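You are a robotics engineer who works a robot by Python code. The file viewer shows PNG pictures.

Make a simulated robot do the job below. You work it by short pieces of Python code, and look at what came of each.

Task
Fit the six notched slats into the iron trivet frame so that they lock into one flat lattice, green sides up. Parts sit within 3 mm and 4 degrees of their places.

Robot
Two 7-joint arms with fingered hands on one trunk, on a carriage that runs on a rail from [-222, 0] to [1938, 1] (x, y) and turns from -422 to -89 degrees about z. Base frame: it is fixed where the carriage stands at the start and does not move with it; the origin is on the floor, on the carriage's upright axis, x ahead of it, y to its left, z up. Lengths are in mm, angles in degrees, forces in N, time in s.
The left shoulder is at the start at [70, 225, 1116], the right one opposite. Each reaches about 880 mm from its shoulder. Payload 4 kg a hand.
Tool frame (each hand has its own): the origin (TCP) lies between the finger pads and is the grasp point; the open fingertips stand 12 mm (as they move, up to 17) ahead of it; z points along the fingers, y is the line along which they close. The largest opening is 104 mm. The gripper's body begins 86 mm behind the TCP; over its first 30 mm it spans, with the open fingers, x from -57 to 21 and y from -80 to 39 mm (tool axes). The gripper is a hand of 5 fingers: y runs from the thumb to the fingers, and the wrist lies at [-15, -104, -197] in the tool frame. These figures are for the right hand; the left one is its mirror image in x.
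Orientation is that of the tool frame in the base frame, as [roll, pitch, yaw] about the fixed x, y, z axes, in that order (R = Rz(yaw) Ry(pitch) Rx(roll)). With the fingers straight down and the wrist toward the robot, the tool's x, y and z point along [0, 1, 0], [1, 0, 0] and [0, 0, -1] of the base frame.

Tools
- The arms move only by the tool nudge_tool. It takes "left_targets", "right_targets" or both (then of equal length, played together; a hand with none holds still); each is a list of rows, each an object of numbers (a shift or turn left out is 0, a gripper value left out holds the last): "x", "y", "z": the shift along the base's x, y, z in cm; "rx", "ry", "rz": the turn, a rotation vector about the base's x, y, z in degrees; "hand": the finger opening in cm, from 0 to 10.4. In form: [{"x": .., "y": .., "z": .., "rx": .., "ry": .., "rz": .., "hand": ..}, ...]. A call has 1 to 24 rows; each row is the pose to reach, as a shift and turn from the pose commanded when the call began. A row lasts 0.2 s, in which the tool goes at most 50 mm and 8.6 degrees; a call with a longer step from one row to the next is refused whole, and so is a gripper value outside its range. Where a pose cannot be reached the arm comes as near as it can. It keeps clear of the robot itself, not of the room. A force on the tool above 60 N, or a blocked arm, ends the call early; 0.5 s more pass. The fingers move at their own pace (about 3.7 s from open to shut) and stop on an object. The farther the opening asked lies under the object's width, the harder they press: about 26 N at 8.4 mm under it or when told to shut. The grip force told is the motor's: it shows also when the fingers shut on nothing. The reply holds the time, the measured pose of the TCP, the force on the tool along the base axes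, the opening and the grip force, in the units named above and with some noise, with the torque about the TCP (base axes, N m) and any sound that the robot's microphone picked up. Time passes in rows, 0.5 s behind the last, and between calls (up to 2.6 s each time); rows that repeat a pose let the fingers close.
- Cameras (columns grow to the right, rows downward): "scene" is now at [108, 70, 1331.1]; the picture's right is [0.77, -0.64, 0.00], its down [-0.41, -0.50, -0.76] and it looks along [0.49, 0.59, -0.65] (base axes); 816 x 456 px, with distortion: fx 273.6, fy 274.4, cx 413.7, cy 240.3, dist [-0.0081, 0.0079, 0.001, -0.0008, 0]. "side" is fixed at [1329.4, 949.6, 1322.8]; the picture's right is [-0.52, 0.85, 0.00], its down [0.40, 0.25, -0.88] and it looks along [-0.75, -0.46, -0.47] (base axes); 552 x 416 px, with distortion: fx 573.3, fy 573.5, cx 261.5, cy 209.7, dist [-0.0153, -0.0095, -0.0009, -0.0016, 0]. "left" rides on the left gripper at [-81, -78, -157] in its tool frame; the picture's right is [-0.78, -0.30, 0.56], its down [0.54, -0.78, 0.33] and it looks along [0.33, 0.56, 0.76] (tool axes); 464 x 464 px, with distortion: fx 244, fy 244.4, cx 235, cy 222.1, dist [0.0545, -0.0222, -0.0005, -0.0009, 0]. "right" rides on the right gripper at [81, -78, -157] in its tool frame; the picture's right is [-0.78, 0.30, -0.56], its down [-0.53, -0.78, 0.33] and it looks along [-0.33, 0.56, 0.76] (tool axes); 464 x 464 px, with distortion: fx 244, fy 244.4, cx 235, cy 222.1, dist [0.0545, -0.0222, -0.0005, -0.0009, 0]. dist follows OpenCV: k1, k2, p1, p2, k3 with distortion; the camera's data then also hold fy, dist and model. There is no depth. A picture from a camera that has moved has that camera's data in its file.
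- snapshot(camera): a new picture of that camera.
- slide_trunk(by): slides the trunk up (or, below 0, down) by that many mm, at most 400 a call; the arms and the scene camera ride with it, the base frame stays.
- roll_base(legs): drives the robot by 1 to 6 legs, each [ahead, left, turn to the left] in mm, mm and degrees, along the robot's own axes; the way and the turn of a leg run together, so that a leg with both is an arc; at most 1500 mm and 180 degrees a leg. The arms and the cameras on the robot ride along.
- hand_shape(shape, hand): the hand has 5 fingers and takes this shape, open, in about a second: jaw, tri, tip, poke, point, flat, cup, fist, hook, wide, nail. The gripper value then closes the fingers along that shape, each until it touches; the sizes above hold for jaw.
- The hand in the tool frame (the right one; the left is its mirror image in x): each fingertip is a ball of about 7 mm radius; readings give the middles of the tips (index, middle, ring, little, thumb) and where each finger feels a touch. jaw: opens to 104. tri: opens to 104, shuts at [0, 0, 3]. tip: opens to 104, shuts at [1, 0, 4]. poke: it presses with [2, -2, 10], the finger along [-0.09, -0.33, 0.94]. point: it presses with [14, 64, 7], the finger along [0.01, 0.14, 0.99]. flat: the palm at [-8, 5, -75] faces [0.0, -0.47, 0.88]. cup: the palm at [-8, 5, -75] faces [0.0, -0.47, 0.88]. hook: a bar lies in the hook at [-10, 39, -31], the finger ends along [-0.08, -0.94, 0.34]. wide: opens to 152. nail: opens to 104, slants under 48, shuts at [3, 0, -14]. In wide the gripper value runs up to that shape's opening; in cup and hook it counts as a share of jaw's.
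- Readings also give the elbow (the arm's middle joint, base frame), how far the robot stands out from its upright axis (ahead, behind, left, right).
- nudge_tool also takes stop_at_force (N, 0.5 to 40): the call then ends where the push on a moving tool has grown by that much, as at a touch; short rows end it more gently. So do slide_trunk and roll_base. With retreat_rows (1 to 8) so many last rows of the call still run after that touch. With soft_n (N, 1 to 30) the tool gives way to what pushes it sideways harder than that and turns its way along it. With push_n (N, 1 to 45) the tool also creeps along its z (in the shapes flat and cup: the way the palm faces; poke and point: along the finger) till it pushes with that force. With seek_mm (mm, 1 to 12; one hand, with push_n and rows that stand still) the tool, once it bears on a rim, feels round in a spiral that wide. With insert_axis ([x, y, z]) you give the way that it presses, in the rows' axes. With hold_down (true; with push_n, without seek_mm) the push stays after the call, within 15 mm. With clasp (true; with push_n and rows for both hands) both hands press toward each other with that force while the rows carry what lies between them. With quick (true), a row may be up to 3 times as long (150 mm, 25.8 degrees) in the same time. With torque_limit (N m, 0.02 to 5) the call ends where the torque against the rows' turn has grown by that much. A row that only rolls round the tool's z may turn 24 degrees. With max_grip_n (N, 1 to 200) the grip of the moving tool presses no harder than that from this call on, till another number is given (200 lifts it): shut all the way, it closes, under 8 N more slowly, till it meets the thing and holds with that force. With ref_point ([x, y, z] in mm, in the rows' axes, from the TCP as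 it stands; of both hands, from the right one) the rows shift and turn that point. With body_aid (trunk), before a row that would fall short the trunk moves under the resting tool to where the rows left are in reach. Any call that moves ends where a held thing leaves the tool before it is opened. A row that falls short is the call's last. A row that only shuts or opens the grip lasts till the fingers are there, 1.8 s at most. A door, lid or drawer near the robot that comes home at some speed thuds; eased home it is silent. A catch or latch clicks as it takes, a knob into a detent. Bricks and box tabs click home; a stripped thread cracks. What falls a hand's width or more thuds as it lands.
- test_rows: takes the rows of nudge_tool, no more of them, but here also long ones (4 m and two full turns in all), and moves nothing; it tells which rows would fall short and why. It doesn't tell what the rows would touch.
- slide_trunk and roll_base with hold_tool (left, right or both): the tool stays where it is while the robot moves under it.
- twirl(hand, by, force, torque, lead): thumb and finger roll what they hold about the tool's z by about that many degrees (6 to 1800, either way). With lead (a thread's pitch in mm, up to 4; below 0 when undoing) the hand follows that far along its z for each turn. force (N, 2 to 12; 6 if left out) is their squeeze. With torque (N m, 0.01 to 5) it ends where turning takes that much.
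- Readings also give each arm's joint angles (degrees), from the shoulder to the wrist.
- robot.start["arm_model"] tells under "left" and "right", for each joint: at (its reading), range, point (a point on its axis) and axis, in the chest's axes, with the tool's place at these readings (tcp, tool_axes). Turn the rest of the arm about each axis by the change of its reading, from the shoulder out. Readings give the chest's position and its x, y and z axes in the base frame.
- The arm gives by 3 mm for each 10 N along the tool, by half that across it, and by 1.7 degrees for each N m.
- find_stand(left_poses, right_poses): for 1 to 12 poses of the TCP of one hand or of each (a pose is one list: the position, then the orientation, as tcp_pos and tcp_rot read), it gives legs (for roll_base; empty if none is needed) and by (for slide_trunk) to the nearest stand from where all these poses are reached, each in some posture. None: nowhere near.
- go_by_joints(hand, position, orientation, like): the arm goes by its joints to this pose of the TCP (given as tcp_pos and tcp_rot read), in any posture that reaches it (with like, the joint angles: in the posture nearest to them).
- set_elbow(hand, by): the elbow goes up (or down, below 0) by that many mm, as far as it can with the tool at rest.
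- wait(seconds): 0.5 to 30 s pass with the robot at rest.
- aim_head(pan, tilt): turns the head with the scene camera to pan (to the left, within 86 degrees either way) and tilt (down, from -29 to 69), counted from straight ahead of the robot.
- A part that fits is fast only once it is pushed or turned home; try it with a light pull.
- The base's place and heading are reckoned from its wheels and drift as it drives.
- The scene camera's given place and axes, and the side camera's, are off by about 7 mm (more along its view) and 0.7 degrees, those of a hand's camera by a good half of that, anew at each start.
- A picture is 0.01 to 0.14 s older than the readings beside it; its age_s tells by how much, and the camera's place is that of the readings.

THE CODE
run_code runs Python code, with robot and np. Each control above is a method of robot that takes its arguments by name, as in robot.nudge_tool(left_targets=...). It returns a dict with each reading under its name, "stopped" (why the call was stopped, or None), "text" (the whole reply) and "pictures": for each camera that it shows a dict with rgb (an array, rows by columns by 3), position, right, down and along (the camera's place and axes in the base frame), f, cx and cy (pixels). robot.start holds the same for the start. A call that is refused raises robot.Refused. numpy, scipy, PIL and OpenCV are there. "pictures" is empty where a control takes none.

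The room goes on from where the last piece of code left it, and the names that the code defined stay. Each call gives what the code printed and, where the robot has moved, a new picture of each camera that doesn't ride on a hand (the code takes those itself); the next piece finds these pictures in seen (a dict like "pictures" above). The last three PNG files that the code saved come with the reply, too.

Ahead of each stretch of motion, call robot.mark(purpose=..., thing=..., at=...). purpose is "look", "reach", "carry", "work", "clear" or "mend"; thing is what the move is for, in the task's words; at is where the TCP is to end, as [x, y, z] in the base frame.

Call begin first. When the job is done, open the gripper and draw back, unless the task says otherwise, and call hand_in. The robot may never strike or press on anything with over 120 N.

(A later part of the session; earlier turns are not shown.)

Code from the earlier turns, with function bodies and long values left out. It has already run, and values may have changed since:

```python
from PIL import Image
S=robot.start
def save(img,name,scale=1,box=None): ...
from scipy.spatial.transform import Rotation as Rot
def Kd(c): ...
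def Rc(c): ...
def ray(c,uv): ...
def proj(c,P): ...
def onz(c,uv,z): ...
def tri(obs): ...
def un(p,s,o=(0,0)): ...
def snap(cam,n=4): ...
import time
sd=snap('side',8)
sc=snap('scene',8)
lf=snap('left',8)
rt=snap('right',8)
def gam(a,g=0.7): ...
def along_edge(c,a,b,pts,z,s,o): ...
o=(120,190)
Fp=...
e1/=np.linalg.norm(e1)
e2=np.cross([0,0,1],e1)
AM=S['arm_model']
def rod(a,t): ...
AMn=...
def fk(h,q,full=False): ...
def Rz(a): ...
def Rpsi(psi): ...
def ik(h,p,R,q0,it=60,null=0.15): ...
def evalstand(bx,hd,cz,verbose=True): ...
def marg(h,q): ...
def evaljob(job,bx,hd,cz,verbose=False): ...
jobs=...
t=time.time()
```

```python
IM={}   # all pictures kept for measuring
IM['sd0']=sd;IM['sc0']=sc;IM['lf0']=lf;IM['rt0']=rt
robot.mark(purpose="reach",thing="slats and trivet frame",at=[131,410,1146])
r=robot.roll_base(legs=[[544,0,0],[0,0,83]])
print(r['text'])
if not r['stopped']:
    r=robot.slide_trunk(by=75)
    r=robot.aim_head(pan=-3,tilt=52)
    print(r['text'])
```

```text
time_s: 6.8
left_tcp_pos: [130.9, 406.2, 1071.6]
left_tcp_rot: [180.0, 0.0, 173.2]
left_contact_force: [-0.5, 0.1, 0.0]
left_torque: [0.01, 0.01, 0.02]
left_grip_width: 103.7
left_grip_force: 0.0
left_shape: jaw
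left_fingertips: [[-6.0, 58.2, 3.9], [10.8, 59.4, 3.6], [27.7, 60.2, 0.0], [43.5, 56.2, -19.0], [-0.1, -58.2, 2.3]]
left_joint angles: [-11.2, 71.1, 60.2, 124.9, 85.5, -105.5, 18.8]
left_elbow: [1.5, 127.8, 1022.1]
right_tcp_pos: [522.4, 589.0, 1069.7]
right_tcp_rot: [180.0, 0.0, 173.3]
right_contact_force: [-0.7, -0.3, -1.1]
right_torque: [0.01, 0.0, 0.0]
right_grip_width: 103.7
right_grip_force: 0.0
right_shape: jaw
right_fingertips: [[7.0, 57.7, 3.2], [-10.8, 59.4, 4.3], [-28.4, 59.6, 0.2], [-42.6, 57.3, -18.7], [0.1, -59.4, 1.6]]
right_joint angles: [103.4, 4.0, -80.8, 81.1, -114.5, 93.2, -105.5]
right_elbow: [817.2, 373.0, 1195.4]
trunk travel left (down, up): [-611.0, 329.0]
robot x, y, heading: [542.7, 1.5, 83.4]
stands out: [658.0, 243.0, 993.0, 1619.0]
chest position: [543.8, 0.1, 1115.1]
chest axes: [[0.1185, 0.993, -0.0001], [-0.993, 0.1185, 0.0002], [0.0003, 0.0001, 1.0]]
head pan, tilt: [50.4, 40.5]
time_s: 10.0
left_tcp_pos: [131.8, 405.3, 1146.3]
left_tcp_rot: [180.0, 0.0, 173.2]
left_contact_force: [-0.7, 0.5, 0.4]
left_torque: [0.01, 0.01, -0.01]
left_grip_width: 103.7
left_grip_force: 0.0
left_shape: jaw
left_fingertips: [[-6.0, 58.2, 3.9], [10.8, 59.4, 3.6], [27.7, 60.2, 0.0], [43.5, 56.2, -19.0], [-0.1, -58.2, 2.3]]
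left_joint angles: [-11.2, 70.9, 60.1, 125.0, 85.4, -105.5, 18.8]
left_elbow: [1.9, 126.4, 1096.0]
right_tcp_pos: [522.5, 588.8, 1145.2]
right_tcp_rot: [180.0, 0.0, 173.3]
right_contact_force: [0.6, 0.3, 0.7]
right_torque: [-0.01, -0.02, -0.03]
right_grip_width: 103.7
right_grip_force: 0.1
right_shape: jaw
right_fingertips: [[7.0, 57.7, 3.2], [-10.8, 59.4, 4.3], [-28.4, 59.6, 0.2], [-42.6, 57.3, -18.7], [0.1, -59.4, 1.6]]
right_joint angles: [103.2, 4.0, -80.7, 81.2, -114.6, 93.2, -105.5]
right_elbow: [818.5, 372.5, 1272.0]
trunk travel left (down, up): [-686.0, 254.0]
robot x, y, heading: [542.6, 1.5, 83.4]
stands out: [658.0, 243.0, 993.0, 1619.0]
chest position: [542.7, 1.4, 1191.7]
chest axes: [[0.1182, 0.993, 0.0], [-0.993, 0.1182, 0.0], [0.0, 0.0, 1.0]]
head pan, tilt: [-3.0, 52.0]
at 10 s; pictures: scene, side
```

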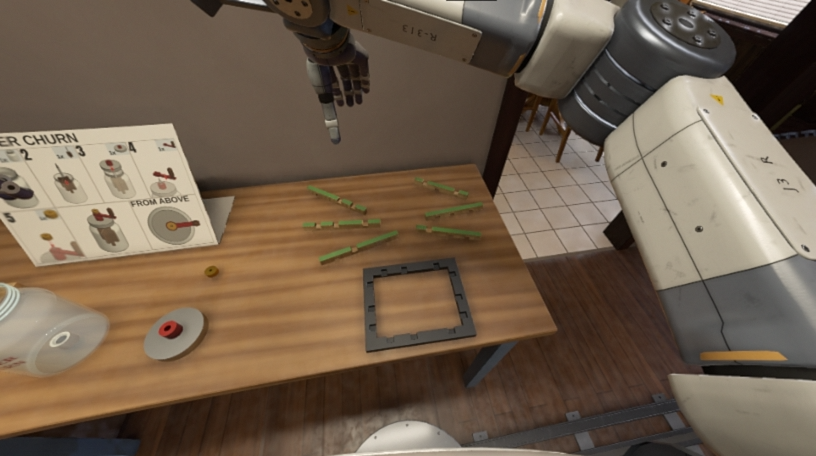

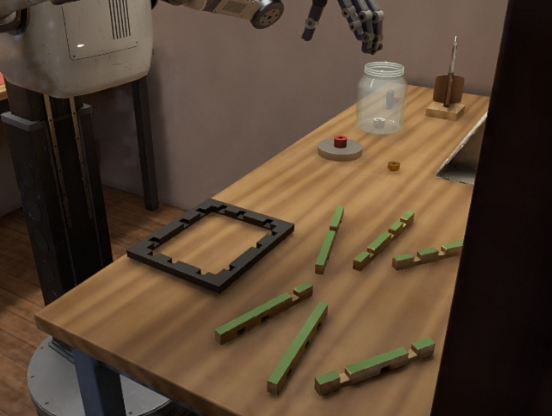

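```python
last=r
IM['sc1']=snap('scene',4);IM['lf1']=snap('left',3);IM['rt1']=snap('right',3)
for k in ('sc1','lf1','rt1'):
    IM[k]['rd']=last
    print(k,IM[k]['position'],IM[k]['along']*100)
def toolpose(r,h): return np.array(r[h+'_tcp_pos'],float),Rot.from_euler('xyz',r[h+'_tcp_rot'],degrees=True).as_matrix()
for k,h,rd in (('lf1','left',last),('rt1','right',last),('lf0','left',S),('rt0','right',S)):
    p,R=toolpose(rd,h);print(k,R.T@(IM[k]['position']-p),(Rc(IM[k])@R*1000).ravel())
print(robot.snapshot(camera='left')['text'])
save(gam(IM['sc1']['img']),'a.png',6,(290,160,510,360))
save(np.hstack([gam(IM['lf1']['img'],.8),gam(IM['rt1']['img'],.8)]),'b.png',2)
```

```text
sc1 [ 562.1  129.3 1389.4] [ 10.4  60.7 -78.8]
lf1 [ 201.4  317.6 1302.8] [-26.5  59.2 -76.1]
rt1 [ 432.5  520.9 1302.6] [ 39.7  51.1 -76.2]
lf1 [ -79.5  -78.8 -156.5] [-776.7 -296.   555.9  534.6 -776.6  333.3  333.1  556.1  761.5]
rt1 [  81.5  -77.9 -157.4] [-777.5  294.5 -555.7 -532.2 -778.9  331.8 -335.1  553.7  762.3]
lf0 [ -81.1  -78.8 -155.8] [-775.5 -296.   557.7  534.8 -777.4  331.   335.6  555.   761.2]
rt0 [  81.7  -77.7 -156.7] [-776.4  296.9 -555.9 -535.2 -776.4  332.8 -332.8  555.8  761.8]
taken
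at 10 s; pictures: a.png, b.png
```

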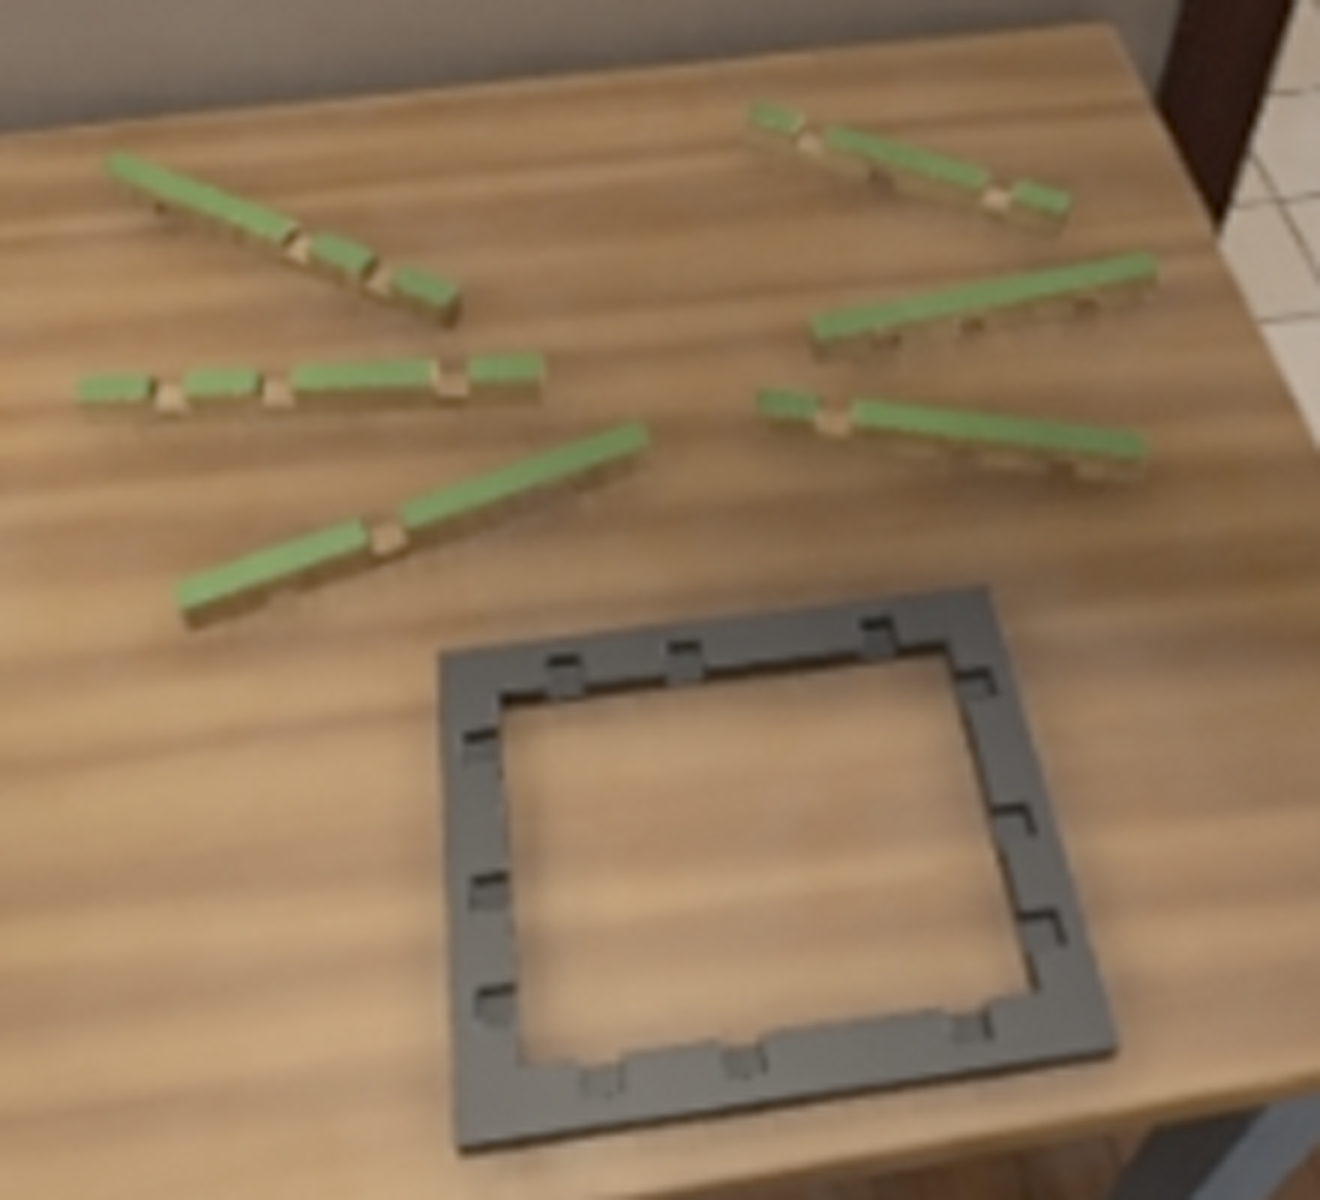

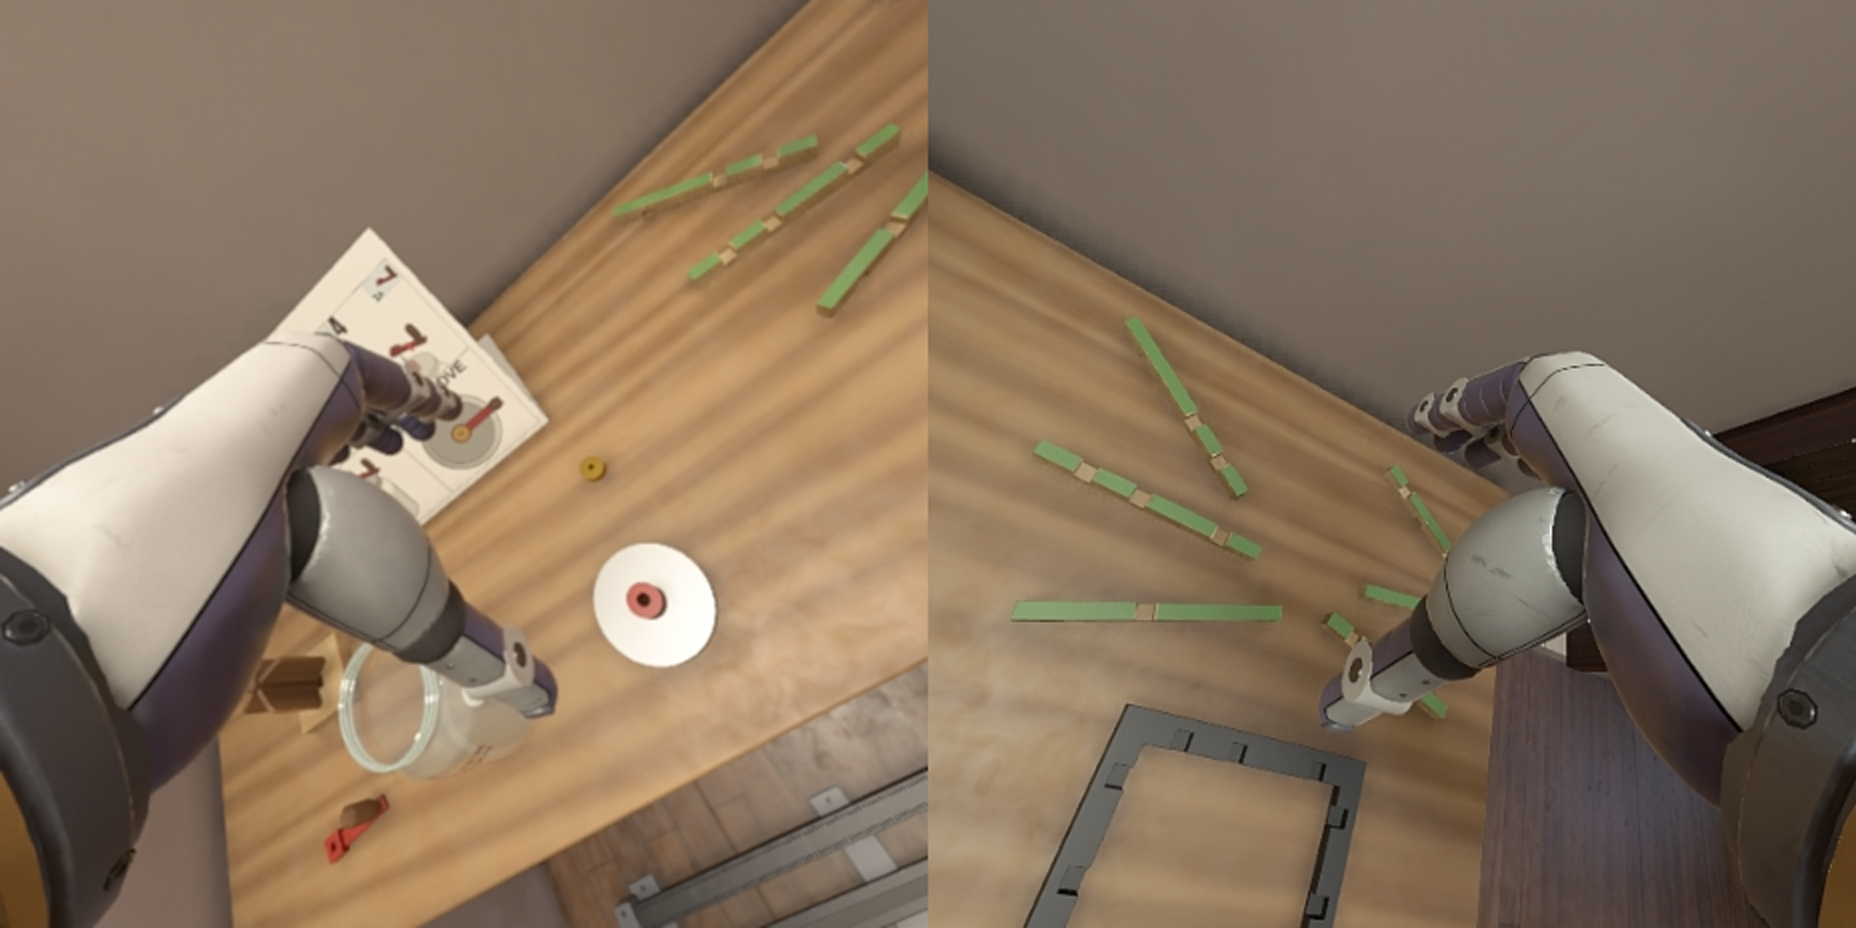

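```python
open('vis.py','w').write('''
import numpy as np, cv2
from scipy.ndimage import map_coordinates, gaussian_filter1d
PAT={'1':'BTB','2':'TTT','3':'TTB','4':'BBT','5':'BBB','6':'TBT'}
PV={};PR={}   # values, priors (mean, sigma)
def addp(k,v,s,mean=None):
    v=np.atleast_1d(np.array(v,float));PV[k]=v.copy();PR[k]=(v.copy() if mean is None else np.array(mean,float),np.ones(len(v))*np.array(s,float))
def rv(v):
    v=np.radians(np.array(v,float));a=np.linalg.norm(v)
    return np.eye(3) if a<1e-12 else rod(v/a,a)
def slat_geo(n,P):
    w,h,gw,nw=P['slat'];d=P['long'] if n in '123' else P['short'];L=d[0];ns=d[1:];pat=PAT[n]
    cuts=[-L/2]
    for c,p in zip(ns,pat):
        if p=='T': cuts+=[c-gw/2,c+gw/2]
    cuts.append(L/2);E=[];T=[]
    for a,b in zip(cuts[::2],cuts[1::2]):
        c=[(a,-w/2,h),(b,-w/2,h),(b,w/2,h),(a,w/2,h)]
        for i in range(4): E.append((c[i],c[(i+1)%4]));T.append('g')
    B=[];x=-L/2
    for c,p in zip(ns,pat):
        B.append(((x,-w/2,0),(c-nw/2,w/2,h)));x=c+nw/2
        B.append(((c-nw/2,-w/2,0 if p=='T' else h/2),(x,w/2,h/2 if p=='T' else h)))
    B.append(((x,-w/2,0),(L/2,w/2,h)))
    for y in (-w/2,w/2):
        pr=[(-L/2,h),(-L/2,0)]
        for c,p in zip(ns,pat):
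            if p=='B': pr+=[(c-nw/2,0),(c-nw/2,h/2),(c+nw/2,h/2),(c+nw/2,0)]
            else:
                q=[(c-nw/2,h-1),(c-nw/2,h/2),(c+nw/2,h/2),(c+nw/2,h-1)]
                for a,b in zip(q,q[1:]): E.append(((a[0],y,a[1]),(b[0],y,b[1])));T.append('d')
        pr+=[(L/2,0),(L/2,h)]
        for a,b in zip(pr,pr[1:]): E.append(((a[0],y,a[1]),(b[0],y,b[1])));T.append('d')
    for x in (-L/2,L/2): E.append(((x,-w/2,0),(x,w/2,0)));T.append('d')
    return np.array(E,float),T,np.array(B,float)
def frame_geo(P):
    ox,oy,bw,fh,pw,pd,pf=P['frame'];ox/=2;oy/=2;ix=ox-bw;iy=oy-bw
    A=P['long'][1:];Bq=P['short'][1:];E=[];T=[]
    o=[(-ox,-oy),(ox,-oy),(ox,oy),(-ox,oy)]
    inn=[(-ix,-iy)]
    for b in Bq: inn+=[(-ix,b-pw/2),(-ix-pd,b-pw/2),(-ix-pd,b+pw/2),(-ix,b+pw/2)]
    inn+=[(-ix,iy)]
    for a in A: inn+=[(a-pw/2,iy),(a-pw/2,iy+pd),(a+pw/2,iy+pd),(a+pw/2,iy)]
    inn+=[(ix,iy)]
    for b in Bq[::-1]: inn+=[(ix,b+pw/2),(ix+pd,b+pw/2),(ix+pd,b-pw/2),(ix,b-pw/2)]
    inn+=[(ix,-iy)]
    for a in A[::-1]: inn+=[(a+pw/2,-iy),(a+pw/2,-iy-pd),(a-pw/2,-iy-pd),(a-pw/2,-iy)]
    lo=[(-ix,-iy),(-ix,iy),(ix,iy),(ix,-iy)]
    for poly,z,t in ((o,fh,'f'),(o,0,'b'),(inn,fh,'i'),(lo,0,'b')):
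        for i in range(len(poly)): E.append((poly[i]+(z,),poly[(i+1)%len(poly)]+(z,)));T.append(t)
    B=[]
    for s in (-1,1):
        x0,x1=sorted((s*(ix+pd),s*ox));B.append(((x0,-oy,0),(x1,oy,fh)))
        y0,y1=sorted((s*(iy+pd),s*oy));B.append(((-ox,y0,0),(ox,y1,fh)))
        x0,x1=sorted((s*ix,s*ox));y0,y1=sorted((s*iy,s*oy))
        B.append(((x0,-oy,0),(x1,oy,pf)));B.append(((-ox,y0,0),(ox,y1,pf)))
        c=[-oy]+[b+k*pw/2 for b in Bq for k in(-1,1)]+[oy]
        for a,b in zip(c[::2],c[1::2]): B.append(((x0,a,0),(x1,b,fh)))
        c=[-ox]+[b+k*pw/2 for b in A for k in(-1,1)]+[ox]
        for a,b in zip(c[::2],c[1::2]): B.append(((a,y0,0),(b,y1,fh)))
    return np.array(E,float),T,np.array(B,float)
def geo(n,P): return frame_geo(P) if n=='F' else slat_geo(n,P)
def _o(M):
    u,s,vt=np.linalg.svd(np.array(M));return u@vt
MOUNT={'left':(np.array([-81,-78.2,-156.6]),_o([[-.7765,-.296,.5562],[.5345,-.7773,.3322],[.334,.5552,.7617]])),
       'right':(np.array([81,-78.2,-156.6]),_o([[-.7765,.296,-.5562],[-.5345,-.7773,.3322],[-.334,.5552,.7617]]))}
def tool_given(c):
    mp,mR=MOUNT[c['cam']];R=Rc(c).T@mR
    return c['position']-R@mp,R
def tool_of(k,P):
    p,R=tool_given(IM[k]);e=P['e'+k]
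    return p+e[:3],rv(e[3:])@R
def camof(k,P):
    c=IM[k];m=P['m'+c['cam']];e=P['e'+k]
    if c['cam'] in MOUNT:
        tp,tR=tool_of(k,P);mp,mR=MOUNT[c['cam']];p=tp+tR@mp;R=mR@tR.T
    else:
        R=Rc(c)@rv(e[3:]).T;p=c['position']+e[:3]
    p=p+R.T@m[:3];R=rv(m[3:])@R
    if c.get('pre'):
        d=P['drift'];Q=rv([0,0,d[2]]);c0=np.array([543,0,0.]);p=Q@(p-c0)+c0+[d[0],d[1],0];R=R@Q.T
    return dict(position=p,right=R[0],down=R[1],along=R[2],f=c['f'],fy=c['fy'],cx=c['cx'],cy=c['cy'],dist=c['dist'])
def pose(key,P):
    if isinstance(key,tuple):   # held: (param, picture of the holding hand)
        tp,tR=tool_of(key[1],P);v=P[key[0]];F=np.array([[1,0,0],[0,-1,0],[0,0,-1.]])
        return tp+tR@v[:3],tR@F@rv([0,0,v[5]])@rv([v[3],v[4],0])
    v=P[key];zt,tx,ty=P['table'];Q=rv([tx,ty,0]);c=np.array([620,550,zt])
    if key[0]=='p':   # placed: in the frame's axes
        fp,fR=pose('F',P);return fp+fR@v[:3],fR@rv([0,0,v[5]])@rv([v[3],v[4],0])
    return c+Q@np.array([v[0]-620,v[1]-550,0]),Q@rv([0,0,v[2]])
def cast(o,D,objs,P):
    best=np.full(len(D),np.inf);who=np.full(len(D),'-')
    for n,key in objs.items():
        p,R=pose(key,P);B=geo(n,P)[2];oo=R.T@(o-p);dd=D@R;dd=np.where(abs(dd)<1e-9,1e-9,dd)
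        t0=(B[None,:,0]-oo)/dd[:,None];t1=(B[None,:,1]-oo)/dd[:,None]
        tn=np.minimum(t0,t1).max(2);tf=np.maximum(t0,t1).min(2)
        t=np.where((tn<tf)&(tn>0),tn,np.inf).min(1);m=t<best;best[m]=t[m];who[m]=n
    return best,who
def samples(k,P,step=1.5,margin=1.6,types='gfib'):
    c=camof(k,P);objs=IM[k]['objs'];out={};H,W=IM[k]['rgb'].shape[:2]
    for n,key in objs.items():
        p,R=pose(key,P);E,T,B=geo(n,P);Ew=E@R.T+p
        if ((Ew.reshape(-1,3)-c['position'])@c['along']).max()<20: continue
        uv=proj(c,Ew.reshape(-1,3)).reshape(-1,2,2);I=[];Fr=[]
        for i in range(len(E)):
            if T[i] not in types: continue
            l=min(np.linalg.norm(uv[i,1]-uv[i,0]),600)
            if l<2*margin or l<.5: continue
            m=int((l-2*margin)/step)+1;f=.5+(np.arange(m)-(m-1)/2)*step/l
            I+=[i]*m;Fr+=list(f)
        if not I: continue
        I=np.array(I);Fr=np.array(Fr);d=Ew[I,1]-Ew[I,0];X=Ew[I,0]+d*Fr[:,None];d/=np.linalg.norm(d,axis=1)[:,None]
        D=X-c['position'];dist=np.linalg.norm(D,axis=1);D/=dist[:,None]
        u=proj(c,X);tg=proj(c,X+d*.1)-u;tg/=np.linalg.norm(tg,axis=1)[:,None];nn=np.c_[-tg[:,1],tg[:,0]]
        ok=(u[:,0]>5)&(u[:,0]<W-6)&(u[:,1]>5)&(u[:,1]<H-6)&(D@c['along']>.48)
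        t,_=cast(c['position'],D,objs,P);ok&=t>dist-.3
        if 'mask' in IM[k]:
            ui=np.clip(np.round(u),0,[W-1,H-1]).astype(int);ok&=~IM[k]['mask'][ui[:,1],ui[:,0]]
        if ok.any(): out[n]=dict(I=I[ok],F=Fr[ok],u=u[ok],n=nn[ok],T=np.array(T)[I[ok]],dist=dist[ok])
    return out,c
def measure(k,P,rng=3.):
    sm,c=samples(k,P);img=IM[k]['img'];out={};objs=IM[k]['objs']
    s=np.arange(-rng-3,rng+3.01,.25)
    for n,a in sm.items():
        if n in IM[k].get('skip',''): continue
        u,nn,T=a['u'],a['n'],a['T'].copy()
        xy=u[:,None]+nn[:,None]*s[None,:,None]
        C=np.stack([map_coordinates(img[...,j],[xy[...,1],xy[...,0]],order=1,mode='nearest') for j in range(3)],-1)
        ok=np.ones(len(u),bool)
        ti,wi=cast(c['position'],ray(c,u-nn*1.5),objs,P);to,wo=cast(c['position'],ray(c,u+nn*.3),objs,P);t2,w2=cast(c['position'],ray(c,u+nn*2.2),objs,P)
        ok&=(wi==n)
        if n=='F':
            sil=(wo=='-')&(w2=='-')
            D2=ray(c,u+nn*2.2);z2=c['position'][2]+D2[:,2]*np.where(np.isfinite(t2),t2,0)-pose('F',P)[0][2]
            wall=(T=='i')&(wo=='F')&(w2=='F')&(z2>P['frame'][6]+.7)&(z2<P['frame'][3]-.7)
            ok&=sil|wall;T[wall]='w'
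            sig=np.where(wall[:,None],-C[...,2]*2,C[...,0]*1.0-C[...,2]*0.6)
        else:
            sig=C[...,0]-C[...,1]
            D2=ray(c,u+nn*2.2);X2=c['position']+D2*np.where(np.isfinite(t2),t2,0)[:,None]
            for m_,key in objs.items():
                if m_ not in('F',n):
                    p_,R_=pose(key,P);ok&=~((w2==m_)&((X2-p_)@R_[:,2]>P['slat'][1]-.2))
        g=gaussian_filter1d(sig,2.4,axis=1,order=1)*4
        gi=np.where(abs(s)<=rng,g,-1e9);j=gi.argmax(1);ii=np.arange(len(u))
        y0,y1,y2=g[ii,j-1],g[ii,j],g[ii,j+1];ok&=(y1>=y0)&(y1>=y2)&(y1>4)
        idx=np.clip(j[:,None]+np.arange(-7,8),0,len(s)-1);gw_=np.clip(g[ii[:,None],idx]-.4*y1[:,None],0,None)
        off=(gw_*s[idx]).sum(1)/np.maximum(gw_.sum(1),1e-6)
        ci=C[ii,np.clip(j-6,0,len(s)-1)];co=C[ii,np.clip(j+8,0,len(s)-1)]
        if n=='F':
            ok&=np.where(T=='w',True,co[:,0]>1.35*co[:,2])&(ci[:,1]<ci[:,0]+8)
        else:
            ok&=(ci[:,1]>ci[:,0]+2)&(ci[:,1]>1.25*ci[:,2])&((co[:,0]>1.2*co[:,2])|(w2=='F'))
        if ok.any(): out[n]=dict(I=a['I'][ok],F=a['F'][ok],m=(u+nn*off[:,None])[ok],n=nn[ok],T=T[ok])
    IM[k]['meas']=out
def resid(k,P):
    c=camof(k,P);r=[np.zeros(0)];b=P['b'+IM[k]['cam']]
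    for n,a in IM[k]['meas'].items():
        p,R=pose(IM[k]['objs'][n],P);E=geo(n,P)[0]@R.T+p;I=a['I']
        X=E[I,0]+(E[I,1]-E[I,0])*a['F'][:,None]
        e=((proj(c,X)-a['m'])*a['n']).sum(1)
        T=a['T'];e=e+np.where(T=='g',b[0],np.where(T=='w',b[2],b[1]))
        r.append(e*np.where(T=='b',.5,1))
    for (n,X,uv,wt) in IM[k].get('pts',[]):
        p,R=tool_of(k,P) if n=='tool' else pose(IM[k]['objs'][n],P)
        r.append((proj(c,p+R@np.array(X(P) if callable(X) else X))[0]-uv)*wt)
    return np.concatenate(r)
class Spy(dict):
    def __getitem__(s,k): s.used.add(k);return dict.__getitem__(s,k)
def solve(keys,free,rngs=(3,2,1.5),sig=.6,verbose=True,iters=2):
    idx={};o=0
    for f in free: idx[f]=slice(o,o+len(PV[f]));o+=len(PV[f])
    for rng in rngs:
        if rng:
            for k in keys: measure(k,PV,rng)
        for it in range(iters):
            H=np.zeros((o,o));g=np.zeros(o)
            for f in free:
                m,s=PR[f];H[idx[f],idx[f]]+=np.diag(1/s**2);g[idx[f]]+=(PV[f]-m)/s**2
            for k in keys:
                sp=Spy(PV);sp.used=set();r=resid(k,sp)
                if not len(r): continue
                J=np.zeros((len(r),o))
                for f in free:
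                    if f not in sp.used: continue
                    for j in range(len(PV[f])):
                        Q=dict(PV);Q[f]=PV[f].copy();Q[f][j]+=1e-3
                        J[:,idx[f].start+j]=(resid(k,Q)-r)/1e-3
                w=1/(1+(r/(max(.35,rng*.25) if rng else 30))**2)/sig**2
                H+=J.T@(J*w[:,None]);g+=J.T@(w*r)
            d=-np.linalg.solve(H,g)
            for f in free: PV[f]=PV[f]+d[idx[f]]
    sd_=np.sqrt(np.diag(np.linalg.inv(H)))
    if verbose:
        print(' '.join('%s:%d/%.2f'%(k,len(resid(k,PV)),1.48*np.median(abs(resid(k,PV))) if len(resid(k,PV)) else 0) for k in keys))
        for f in free:
            if verbose is True or f in verbose: print(f,np.round(PV[f],2).tolist(),'+-',np.round(sd_[idx[f]],2).tolist())
def overlay(k,scale=3,box=None,g=.8,types='gfibd',meas=False,P=None):
    P=P or PV;a=gam(IM[k]['img'],g)
    sm,c=samples(k,P,step=1.5,margin=0.01,types=types)
    if box is None: box=(0,0,a.shape[1],a.shape[0])
    a=cv2.resize(np.ascontiguousarray(a[box[1]:box[3],box[0]:box[2]]),None,fx=scale,fy=scale,interpolation=cv2.INTER_CUBIC)
    def dots(U,col):
        for u in (U-box[:2]+.5)*scale-.5: cv2.circle(a,(int(u[0]*16),int(u[1]*16)),12,col,-1,cv2.LINE_AA,4)
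    for n,s in sm.items(): dots(s['u'],(0,255,255) if n=='F' else (255,0,60))
    if meas:
        for n,s in IM[k]['meas'].items(): dots(s['m'],(255,255,0))
    return a
def put(a,name): Image.fromarray(a).save(name)
''')
exec(open('vis.py').read())
addp('table',[784,0,0],[10,.05,.05])
addp('slat',[13,18,15.5,14],[2,.3,2,.5]);addp('long',[218,-68,-18,65],4);addp('short',[178,-52.5,-8.5,53],4)
addp('frame',[236,197,24,14,14,14,3],[4,4,3,3,2,3,1])
addp('F',[622.5,414,-1.2],20)
for n,v in {'1':(502,596,15.7),'2':(456,682,-5.3),'3':(435,790,143),'4':(750,606,161.6),'5':(788,682,5.4),'6':(771,787,-33.5)}.items(): addp('s'+n,v,20)
for cam in ('scene','side'): addp('m'+cam,np.zeros(6),[5,5,8,.6,.6,.6]);addp('b'+cam,np.zeros(3),.15)
for cam in ('left','right'): addp('m'+cam,np.zeros(6),[3,3,4.5,.35,.35,.35]);addp('b'+cam,np.zeros(3),.15)
addp('drift',np.zeros(3),[4,2,.6])
OBJ={'F':'F',**{n:'s'+n for n in '123456'}}
for k in IM:
    IM[k]['objs']=dict(OBJ);addp('e'+k,np.zeros(6),[.5,.5,.5,.1,.1,.1]);IM[k]['meas']={}
for k in ('sc0','lf0','rt0','sd0'): IM[k]['pre']=True
def FC(i): return lambda P:(P['frame'][0]/2*[-1,-1,1,1][i],P['frame'][1]/2*[-1,1,1,-1][i],P['frame'][3])
def SE(n,s): return lambda P:(s*(P['long'][0] if n in '123' else P['short'][0])/2,0,P['slat'][1])
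def setpts(k,s,o,fc,se):
    IM[k]['pts']=[('F',FC(i),np.array(un(p,s,o)),1) for i,p in fc.items()]+[(n[0],SE(n[0],1 if n[1]=='+' else -1),np.array(un(p,s,o)),1) for n,p in se.items()]
setpts('sd0',4,(110,180),{0:(398,73),1:(737,177),2:(438,430),3:(68,285)},{'1-':(922,103),'1+':(838,342),'2-':(1205,125),'2+':(988,324),'3-':(1138,313),'4+':(800,412),'4-':(430,607),'5-':(853,492),'5+':(650,810),'6-':(1288,640),'6+':(830,802)})
setpts('sc0',5,(300,160),{0:(855,637),1:(603,430),2:(875,282),3:(1133,440)},{'1-':(403,462),'1+':(612,280),'2-':(212,387),'2+':(517,270),'3-':(422,256),'3+':(100,263),'4+':(665,238),'4-':(890,192),'5-':(665,198),'5+':(812,115),'6+':(742,102)})
setpts('lf0',2,(0,0),{0:(721,363),1:(536,471),2:(470,323),3:(606,218)},{'1-':(535,590),'1+':(435,451),'2-':(446,701),'3+':(332,752)})
setpts('rt0',2,(0,0),{3:(135,315)},{})
setpts('sc1',6,(290,160),{0:(458,1146),1:(440,653),2:(988,587),3:(1117,1048)},{'1-':(181,600),'1+':(645,431),'2-':(80,390),'2+':(543,365),'3-':(455,299),'3+':(108,159),'4+':(759,403),'4-':(1143,446),'5-':(813,327),'5+':(1156,263),'6-':(754,112),'6+':(1068,203)})
setpts('lf1',2,(0,0),{},{'1-':(824,305),'2-':(691,274),'2+':(896,128),'3-':(815,139),'3+':(614,211)})
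setpts('rt1',2,(-464,0),{1:(1128,704),2:(1366,763)},{'1-':(1014,610),'1+':(1281,612),'2-':(1038,447),'2+':(1258,550),'3-':(1240,491),'3+':(1131,320)})
keys=list(IM);base=['table','F']+['s'+n for n in '123456']+['m'+c for c in('scene','side','left','right')]+['drift']
solve(keys,base+['long','short','frame']+['e'+k for k in keys],rngs=(0,),iters=4,verbose=['table'])
for k in IM: IM[k]['pts']=[]
t=time.time()
DIM=['slat','long','short','frame']+['b'+c for c in('scene','side','left','right')]
solve(keys,base+DIM+['e'+k for k in keys],rngs=(2,1.5,1.5))
print(time.time()-t)
put(overlay('sd0',4,(110,180,480,410)),'a.png');put(overlay('rt1',4,(20,140,300,464)),'b.png')
```

```text
sd0:30/0.26 sc0:30/0.26 lf0:16/0.65 rt0:2/0.29 sc1:32/0.39 lf1:10/0.47 rt1:16/0.41
table [780.7, 0.01, 0.01] +- [2.92, 0.05, 0.05]
sd0:1184/0.10 sc0:597/0.17 lf0:734/0.09 rt0:210/0.18 sc1:888/0.11 lf1:340/0.09 rt1:1057/0.10
table [783.3, 0.02, -0.0] +- [2.61, 0.05, 0.05]
F [623.84, 411.01, -1.33] +- [1.49, 1.5, 0.15]
s1 [504.66, 586.81, 15.37] +- [1.49, 1.67, 0.15]
s2 [458.09, 674.53, -5.64] +- [1.58, 1.86, 0.16]
s3 [441.11, 781.43, 143.15] +- [1.75, 2.14, 0.17]
s4 [749.32, 598.53, 161.67] +- [1.97, 1.88, 0.18]
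s5 [787.77, 675.54, 5.26] +- [2.17, 2.07, 0.17]
s6 [770.69, 781.35, -33.74] +- [2.27, 2.3, 0.18]
mscene [6.03, 1.38, 9.32, 0.18, -0.31, 0.28] +- [1.7, 1.94, 2.18, 0.11, 0.14, 0.12]
mside [-0.96, -0.81, -6.64, 0.02, 0.26, -0.03] +- [3.28, 2.96, 4.45, 0.12, 0.16, 0.13]
mleft [-2.18, 1.7, 0.66, 0.22, -0.12, -0.11] +- [1.66, 1.41, 2.09, 0.12, 0.11, 0.12]
mright [-0.88, -1.13, -2.58, -0.43, -0.36, -0.32] +- [1.8, 1.7, 1.93, 0.13, 0.14, 0.13]
drift [-2.67, 0.21, -0.06] +- [1.84, 1.27, 0.11]
slat [13.54, 16.79, 17.44, 14.0] +- [0.22, 0.2, 0.3, 0.5]
long [216.11, -66.1, -15.92, 66.19] +- [0.83, 0.32, 0.21, 0.32]
short [180.09, -53.12, -9.44, 53.02] +- [0.79, 0.31, 0.26, 0.31]
frame [236.53, 200.76, 24.21, 15.04, 14.68, 14.5, 3.0] +- [0.86, 0.75, 0.24, 0.24, 0.32, 0.2, 1.0]
bscene [0.34, -0.11, 0.01] +- [0.04, 0.06, 0.07]
bside [0.14, -0.13, 0.09] +- [0.06, 0.07, 0.07]
bleft [0.13, -0.18, 0.03] +- [0.05, 0.07, 0.09]
bright [0.08, -0.02, -0.09] +- [0.06, 0.08, 0.09]
esd0 [0.02, 0.0, 0.02, -0.0, -0.0, 0.01] +- [0.5, 0.5, 0.5, 0.1, 0.1, 0.1]
esc0 [-0.1, -0.01, 0.04, -0.03, 0.02, 0.0] +- [0.49, 0.49, 0.48, 0.08, 0.08, 0.09]
elf0 [0.16, 0.06, 0.13, -0.04, -0.03, 0.03] +- [0.47, 0.47, 0.48, 0.08, 0.08, 0.08]
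ert0 [-0.12, -0.04, 0.12, 0.0, 0.01, 0.02] +- [0.48, 0.48, 0.49, 0.09, 0.09, 0.09]
esc1 [0.14, 0.05, -0.09, 0.02, -0.01, -0.0] +- [0.49, 0.48, 0.48, 0.08, 0.08, 0.09]
elf1 [-0.03, -0.17, -0.12, -0.04, 0.04, -0.03] +- [0.48, 0.48, 0.48, 0.08, 0.08, 0.08]
ert1 [-0.07, 0.13, -0.1, 0.06, -0.01, -0.03] +- [0.48, 0.48, 0.49, 0.09, 0.09, 0.09]
3.8589928150177
at 10 s; pictures: a.png, b.png
```

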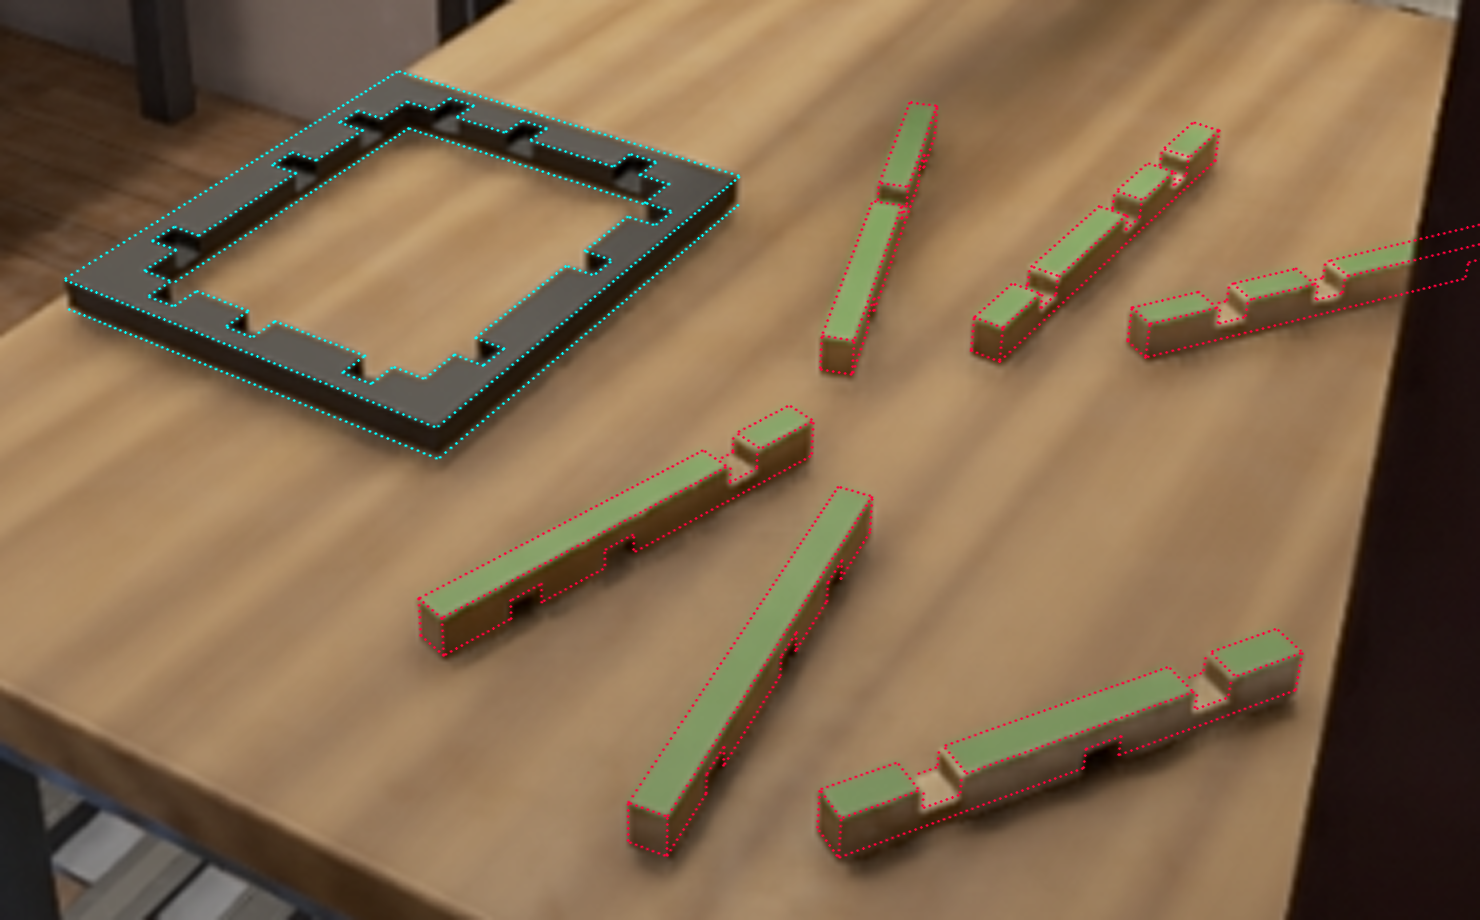

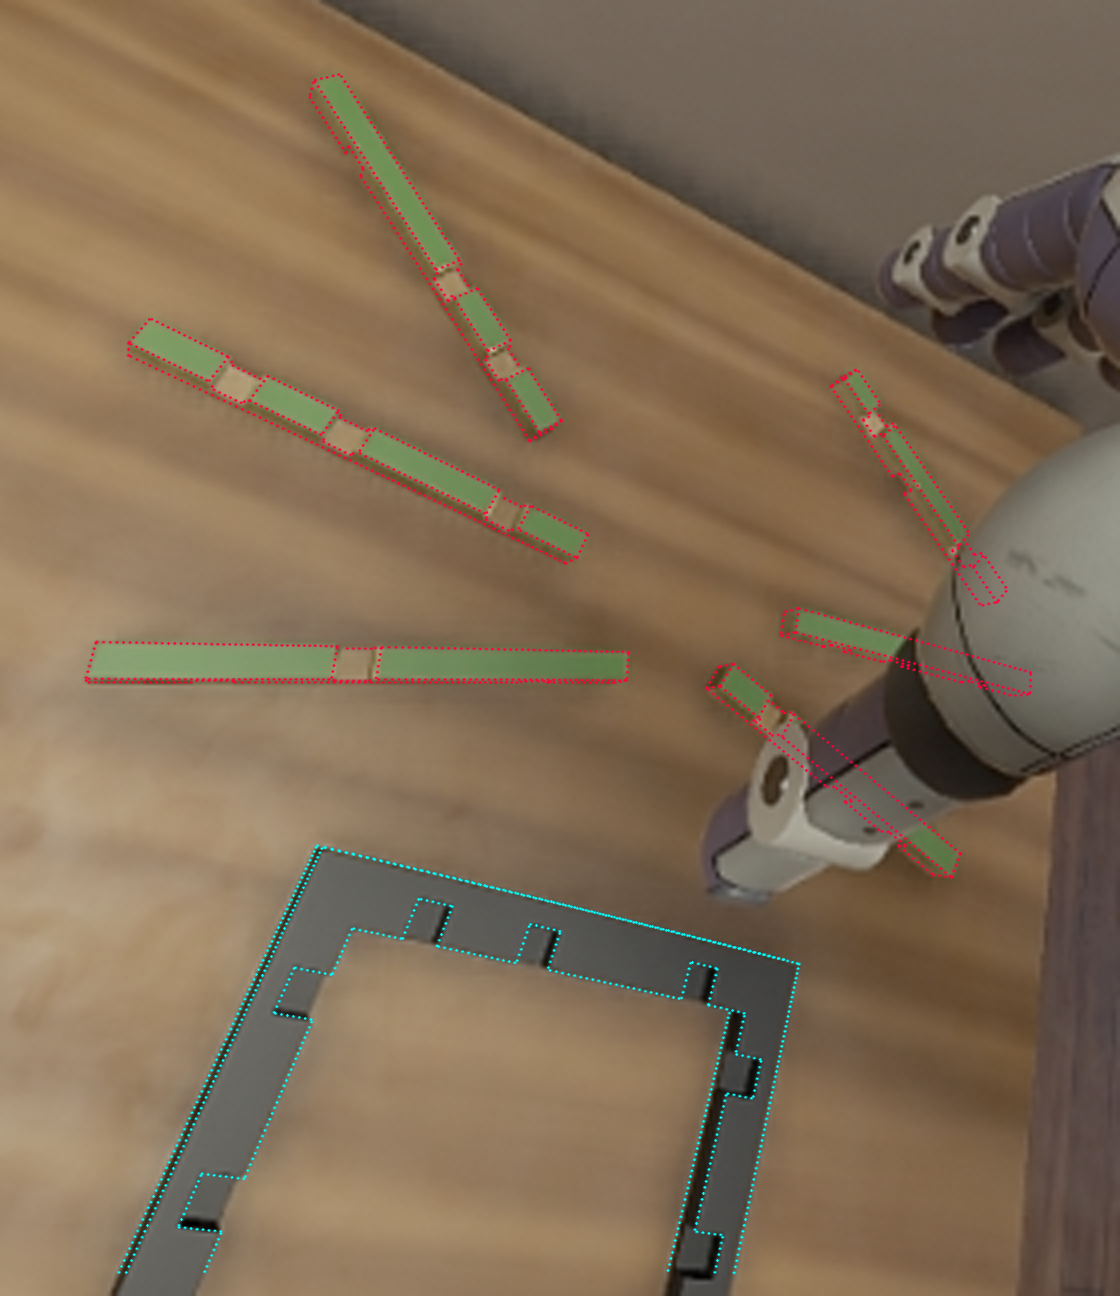

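```python
open('mot.py','w').write('''
from scipy.interpolate import PchipInterpolator
from scipy.ndimage import gaussian_filter1d
def psi_of(R): return np.degrees(np.arctan2(R[1,1],R[0,1]))
def wrap(a): return (a+180)%360-180
def path_rows(h,wps,hand=None,vmax=42.,wmax=7.6,smooth=.06,rd=None,nmin=2,level=False,hand_at=0):
    # wps: [x,y,z,psi]; psi is taken nearest to the one before unless given as ('d',turn)
    rd=rd or last;p,R=toolpose(rd,h);W=[np.r_[p,psi_of(R)]]
    for w in wps:
        a=W[-1][3]+(w[3][1] if isinstance(w[3],tuple) else wrap(w[3]-W[-1][3]));W.append(np.r_[np.array(w[:3],float),a])
    W=np.array(W)-W[0]
    def cost(D): return np.maximum(np.linalg.norm(D[:,:3],axis=1)/vmax,abs(D[:,3])/wmax)+1e-9
    s=np.r_[0,np.cumsum(cost(np.diff(W,axis=0)))];u=np.linspace(0,s[-1],400)
    X=np.stack([np.interp(u,s,W[:,j]) for j in range(4)],1)
    Xe=np.r_[2*X[0]-X[:0:-1],X,2*X[-1]-X[-2::-1]];X=gaussian_filter1d(Xe,400*smooth,axis=0)[399:799]
    s=np.r_[0,np.cumsum(cost(np.diff(X,axis=0)))]
    for n in range(nmin,25):
        v=np.minimum(1,np.minimum(np.arange(1,n+1)/2.2,np.arange(n,0,-1)/2.8))
        if v.sum()>=s[-1]: break
    u=np.cumsum(v)/v.sum()*s[-1];Y=np.stack([np.interp(u,s,X[:,j]) for j in range(4)],1)
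    tl=Rot.from_matrix(Rpsi(psi_of(R))@R.T).as_rotvec()*(1 if level else 0)
    rows=[]
    for i,y in enumerate(Y):
        r_=(Rot.from_euler('z',y[3],degrees=True)*Rot.from_rotvec(tl*u[i]/u[-1])).as_rotvec(degrees=True)
        d=dict(x=y[0]/10,y=y[1]/10,z=y[2]/10,rx=r_[0],ry=r_[1],rz=r_[2])
        if hand is not None and i>=hand_at: d['hand']=hand/10
        rows.append({k:round(float(x),4) for k,x in d.items()})
    return rows
def rep(r,h):
    p,R=toolpose(r,h)
    print('t',r['time_s'],h,'pos',p,'rot',r[h+'_tcp_rot'],'psi %.1f'%psi_of(R),'F',r[h+'_contact_force'],'M',r[h+'_torque'],'w',r[h+'_grip_width'],'gf',r[h+'_grip_force'],'stop',r['stopped'],'chest',r['chest position'][2])
    known=set(S.keys())
    for l in r['text'].splitlines():
        if l.split(':')[0] not in known: print('   ',l)
def go(h,rows,**kw):
    global last
    last=robot.nudge_tool(**{h+'_targets':rows},**kw);rep(last,h);return last
def take(k,cam,n=2,objs=None):
    IM[k]=snap(cam,n);IM[k]['rd']=last;IM[k]['objs']=dict(objs or OBJ);IM[k]['meas']={}
    addp('e'+k,np.zeros(6),[.5,.5,.5,.1,.1,.1] if cam!='side' else .001)
    if cam=='side': IM[k]['pre']=True
    return IM[k]
def chest(r): return np.array(r['chest position']),np.array(r['chest axes']).T
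''')
exec(open('mot.py').read())
c,Rb=chest(last)
tgt=np.array([800,680,1010.])
q,e,m,el=ik('right',Rb.T@(tgt-c),Rb.T@Rpsi(56),[60,15,-30,60,0,-60,50],60)
print(q,e,m,Rb@el+c)
q0=np.array(last['right_joint angles'])
for s in np.linspace(0,1,9):
    P_,Q_,pts,ax=fk('right',q0*(1-s)+q*s,True);print(round(s,2),Rb@P_+c,'wrist',Rb@pts[5]+c,'elbow',Rb@pts[3]+c)
qR=q
p2,R2=pose('s2',PV);g2=p2+R2@[18,0,0];print(g2)
rows=path_rows('left',[(g2[0]-15,g2[1]-15,920,84.4),(g2[0],g2[1],850,84.4)],hand=40)
print(len(rows),robot.test_rows(left_targets=rows)['text'])
```

```text
[ 67.9  20.  -48.8  77.   24.7 -98.4  59.3] 3.356285522856688e-13 16.55070058904677 [ 911.7  335.9 1081.6]
0.0 [ 522.3  589.2 1145.2] wrist [ 525.1  483.8 1342.5] elbow [ 817.5  372.4 1272.6]
0.12 [ 416.8  564.3 1165.2] wrist [ 547.9  500.5 1334.9] elbow [ 830.1  375.6 1248.2]
0.25 [ 363.8  558.4 1255.8] wrist [ 572.7  517.  1324.6] elbow [ 842.5  376.5 1223.5]
0.38 [ 391.8  601.8 1358.9] wrist [ 599.3  532.9 1311.5] elbow [ 854.7  375.3 1198.7]
0.5 [ 488.5  683.2 1406.5] wrist [ 627.7  547.6 1295.5] elbow [ 866.6  371.7 1174.1]
0.62 [ 611.7  760.9 1365.4] wrist [ 657.5  560.6 1276.8] elbow [ 878.3  366.  1149.8]
0.75 [ 716.4  793.5 1252.9] wrist [ 688.7  571.5 1255.7] elbow [ 889.7  358.  1126.2]
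0.88 [ 778.1  763.2 1117.8] wrist [ 720.9  579.8 1232.4] elbow [ 900.9  348.  1103.4]
1.0 [ 800.  680. 1010.] wrist [ 753.9  585.1 1207.3] elbow [ 911.7  335.9 1081.6]
[476.  672.8 783.3]
15 left hand would fall short: row 12, 13, 14, 15 (row 12: joint 1, 2 at its end (1 is at the shoulder); short by 11.0 mm and 0.0 degrees; another posture of the arm reaches the last pose; with body_aid the robot looks for a place from which the rows are in reach)
left fingertips at the last pose, as now bent (base frame): [[487.0, 730.0, 847.0], [470.0, 733.0, 846.0], [454.0, 736.0, 850.0], [438.0, 734.0, 869.0], [470.0, 615.0, 848.0]]
at 10 s; pictures: scene, side
```

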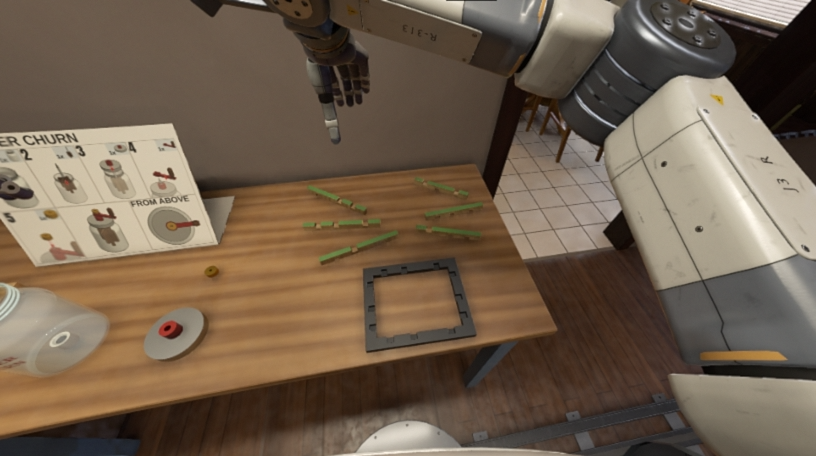

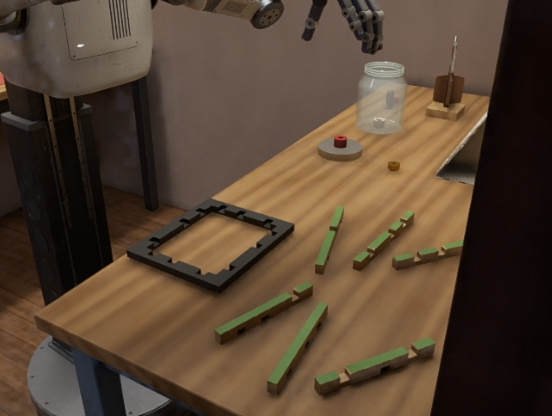

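```python
tgt=np.array([815,650,990.])
qR,e,m,el=ik('right',Rb.T@(tgt-c),Rb.T@Rpsi(75),[60,15,-30,60,0,-60,50],60);print(qR,e,m)
robot.mark(purpose="reach",thing="short slat with two top notches",at=tgt.tolist())
try:
    last=robot.go_by_joints(hand='right',position=tgt.tolist(),orientation=[180,0,165],like=qR.tolist());rep(last,'right');print(last['right_joint angles'],last['right_elbow'])
except robot.Refused as ex: print('refused',ex)
c,Rb=chest(last)
tl=np.array([g2[0],g2[1],880.])
qL,e,m,el=ik('left',Rb.T@(tl-c),Rb.T@Rpsi(84.4),[40,30,-40,80,20,-60,10],60);print(qL,e,m)
q0=np.array(last['left_joint angles'])
for s in np.linspace(0,1,9):
    P_,Q_,pts,ax=fk('left',q0*(1-s)+qL*s,True);print(round(s,2),Rb@P_+c,'wrist',Rb@pts[5]+c,'elbow',Rb@pts[3]+c)
```

```text
[ 64.1  31.4 -50.6  88.2  36.8 -88.1  47.1] 4.951190749996097e-13 26.938486775165828
t 14.6 right pos [815.  649.8 989.6] rot [179.8, 0.0, 164.9] psi 74.9 F [0.4, 0.1, -0.2] M [0.02, 0.0, 0.01] w 103.8 gf 0.1 stop None chest 1190.2
[63.7, 30.9, -49.7, 88.2, 36.1, -88.5, 46.7] [966.9, 296.1, 1069.5]
[ 48.4  24.5 -45.5  88.1  25.1 -80.   41.2] 3.0478916178107663e-13 34.97344137362866
0.0 [ 131.4  405.6 1146.1] wrist [ 104.1  303.9 1343.4] elbow [   1.7  127.  1096.4]
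0.12 [ 125.2  443.2 1101.8] wrist [  83.7  343.9 1297.8] elbow [  15.6  139.1 1060.7]
0.25 [ 135.1  483.  1051.9] wrist [  82.2  388.2 1247.5] elbow [  34.5  159.  1028.4]
0.38 [ 163.3  523.6 1001.8] wrist [ 102.4  435.1 1197.9] elbow [  58.4  185.5 1001.6]
0.5 [208.9 562.8 956.5] wrist [ 144.6  481.  1154.4] elbow [ 86.6 217.1 981.9]
0.62 [268.4 598.3 920.1] wrist [ 206.4  521.3 1120.7] elbow [118.7 251.9 970.7]
0.75 [336.5 628.5 894.9] wrist [ 282.6  551.4 1097.9] elbow [153.8 287.9 968.5]
0.88 [407.3 653.  881.7] wrist [ 366.5  568.1 1084.5] elbow [191.  322.9 975.5]
1.0 [476.  672.8 880. ] wrist [ 450.9  570.3 1077.2] elbow [229.5 354.9 991.2]
at 15 s; pictures: scene, side
```

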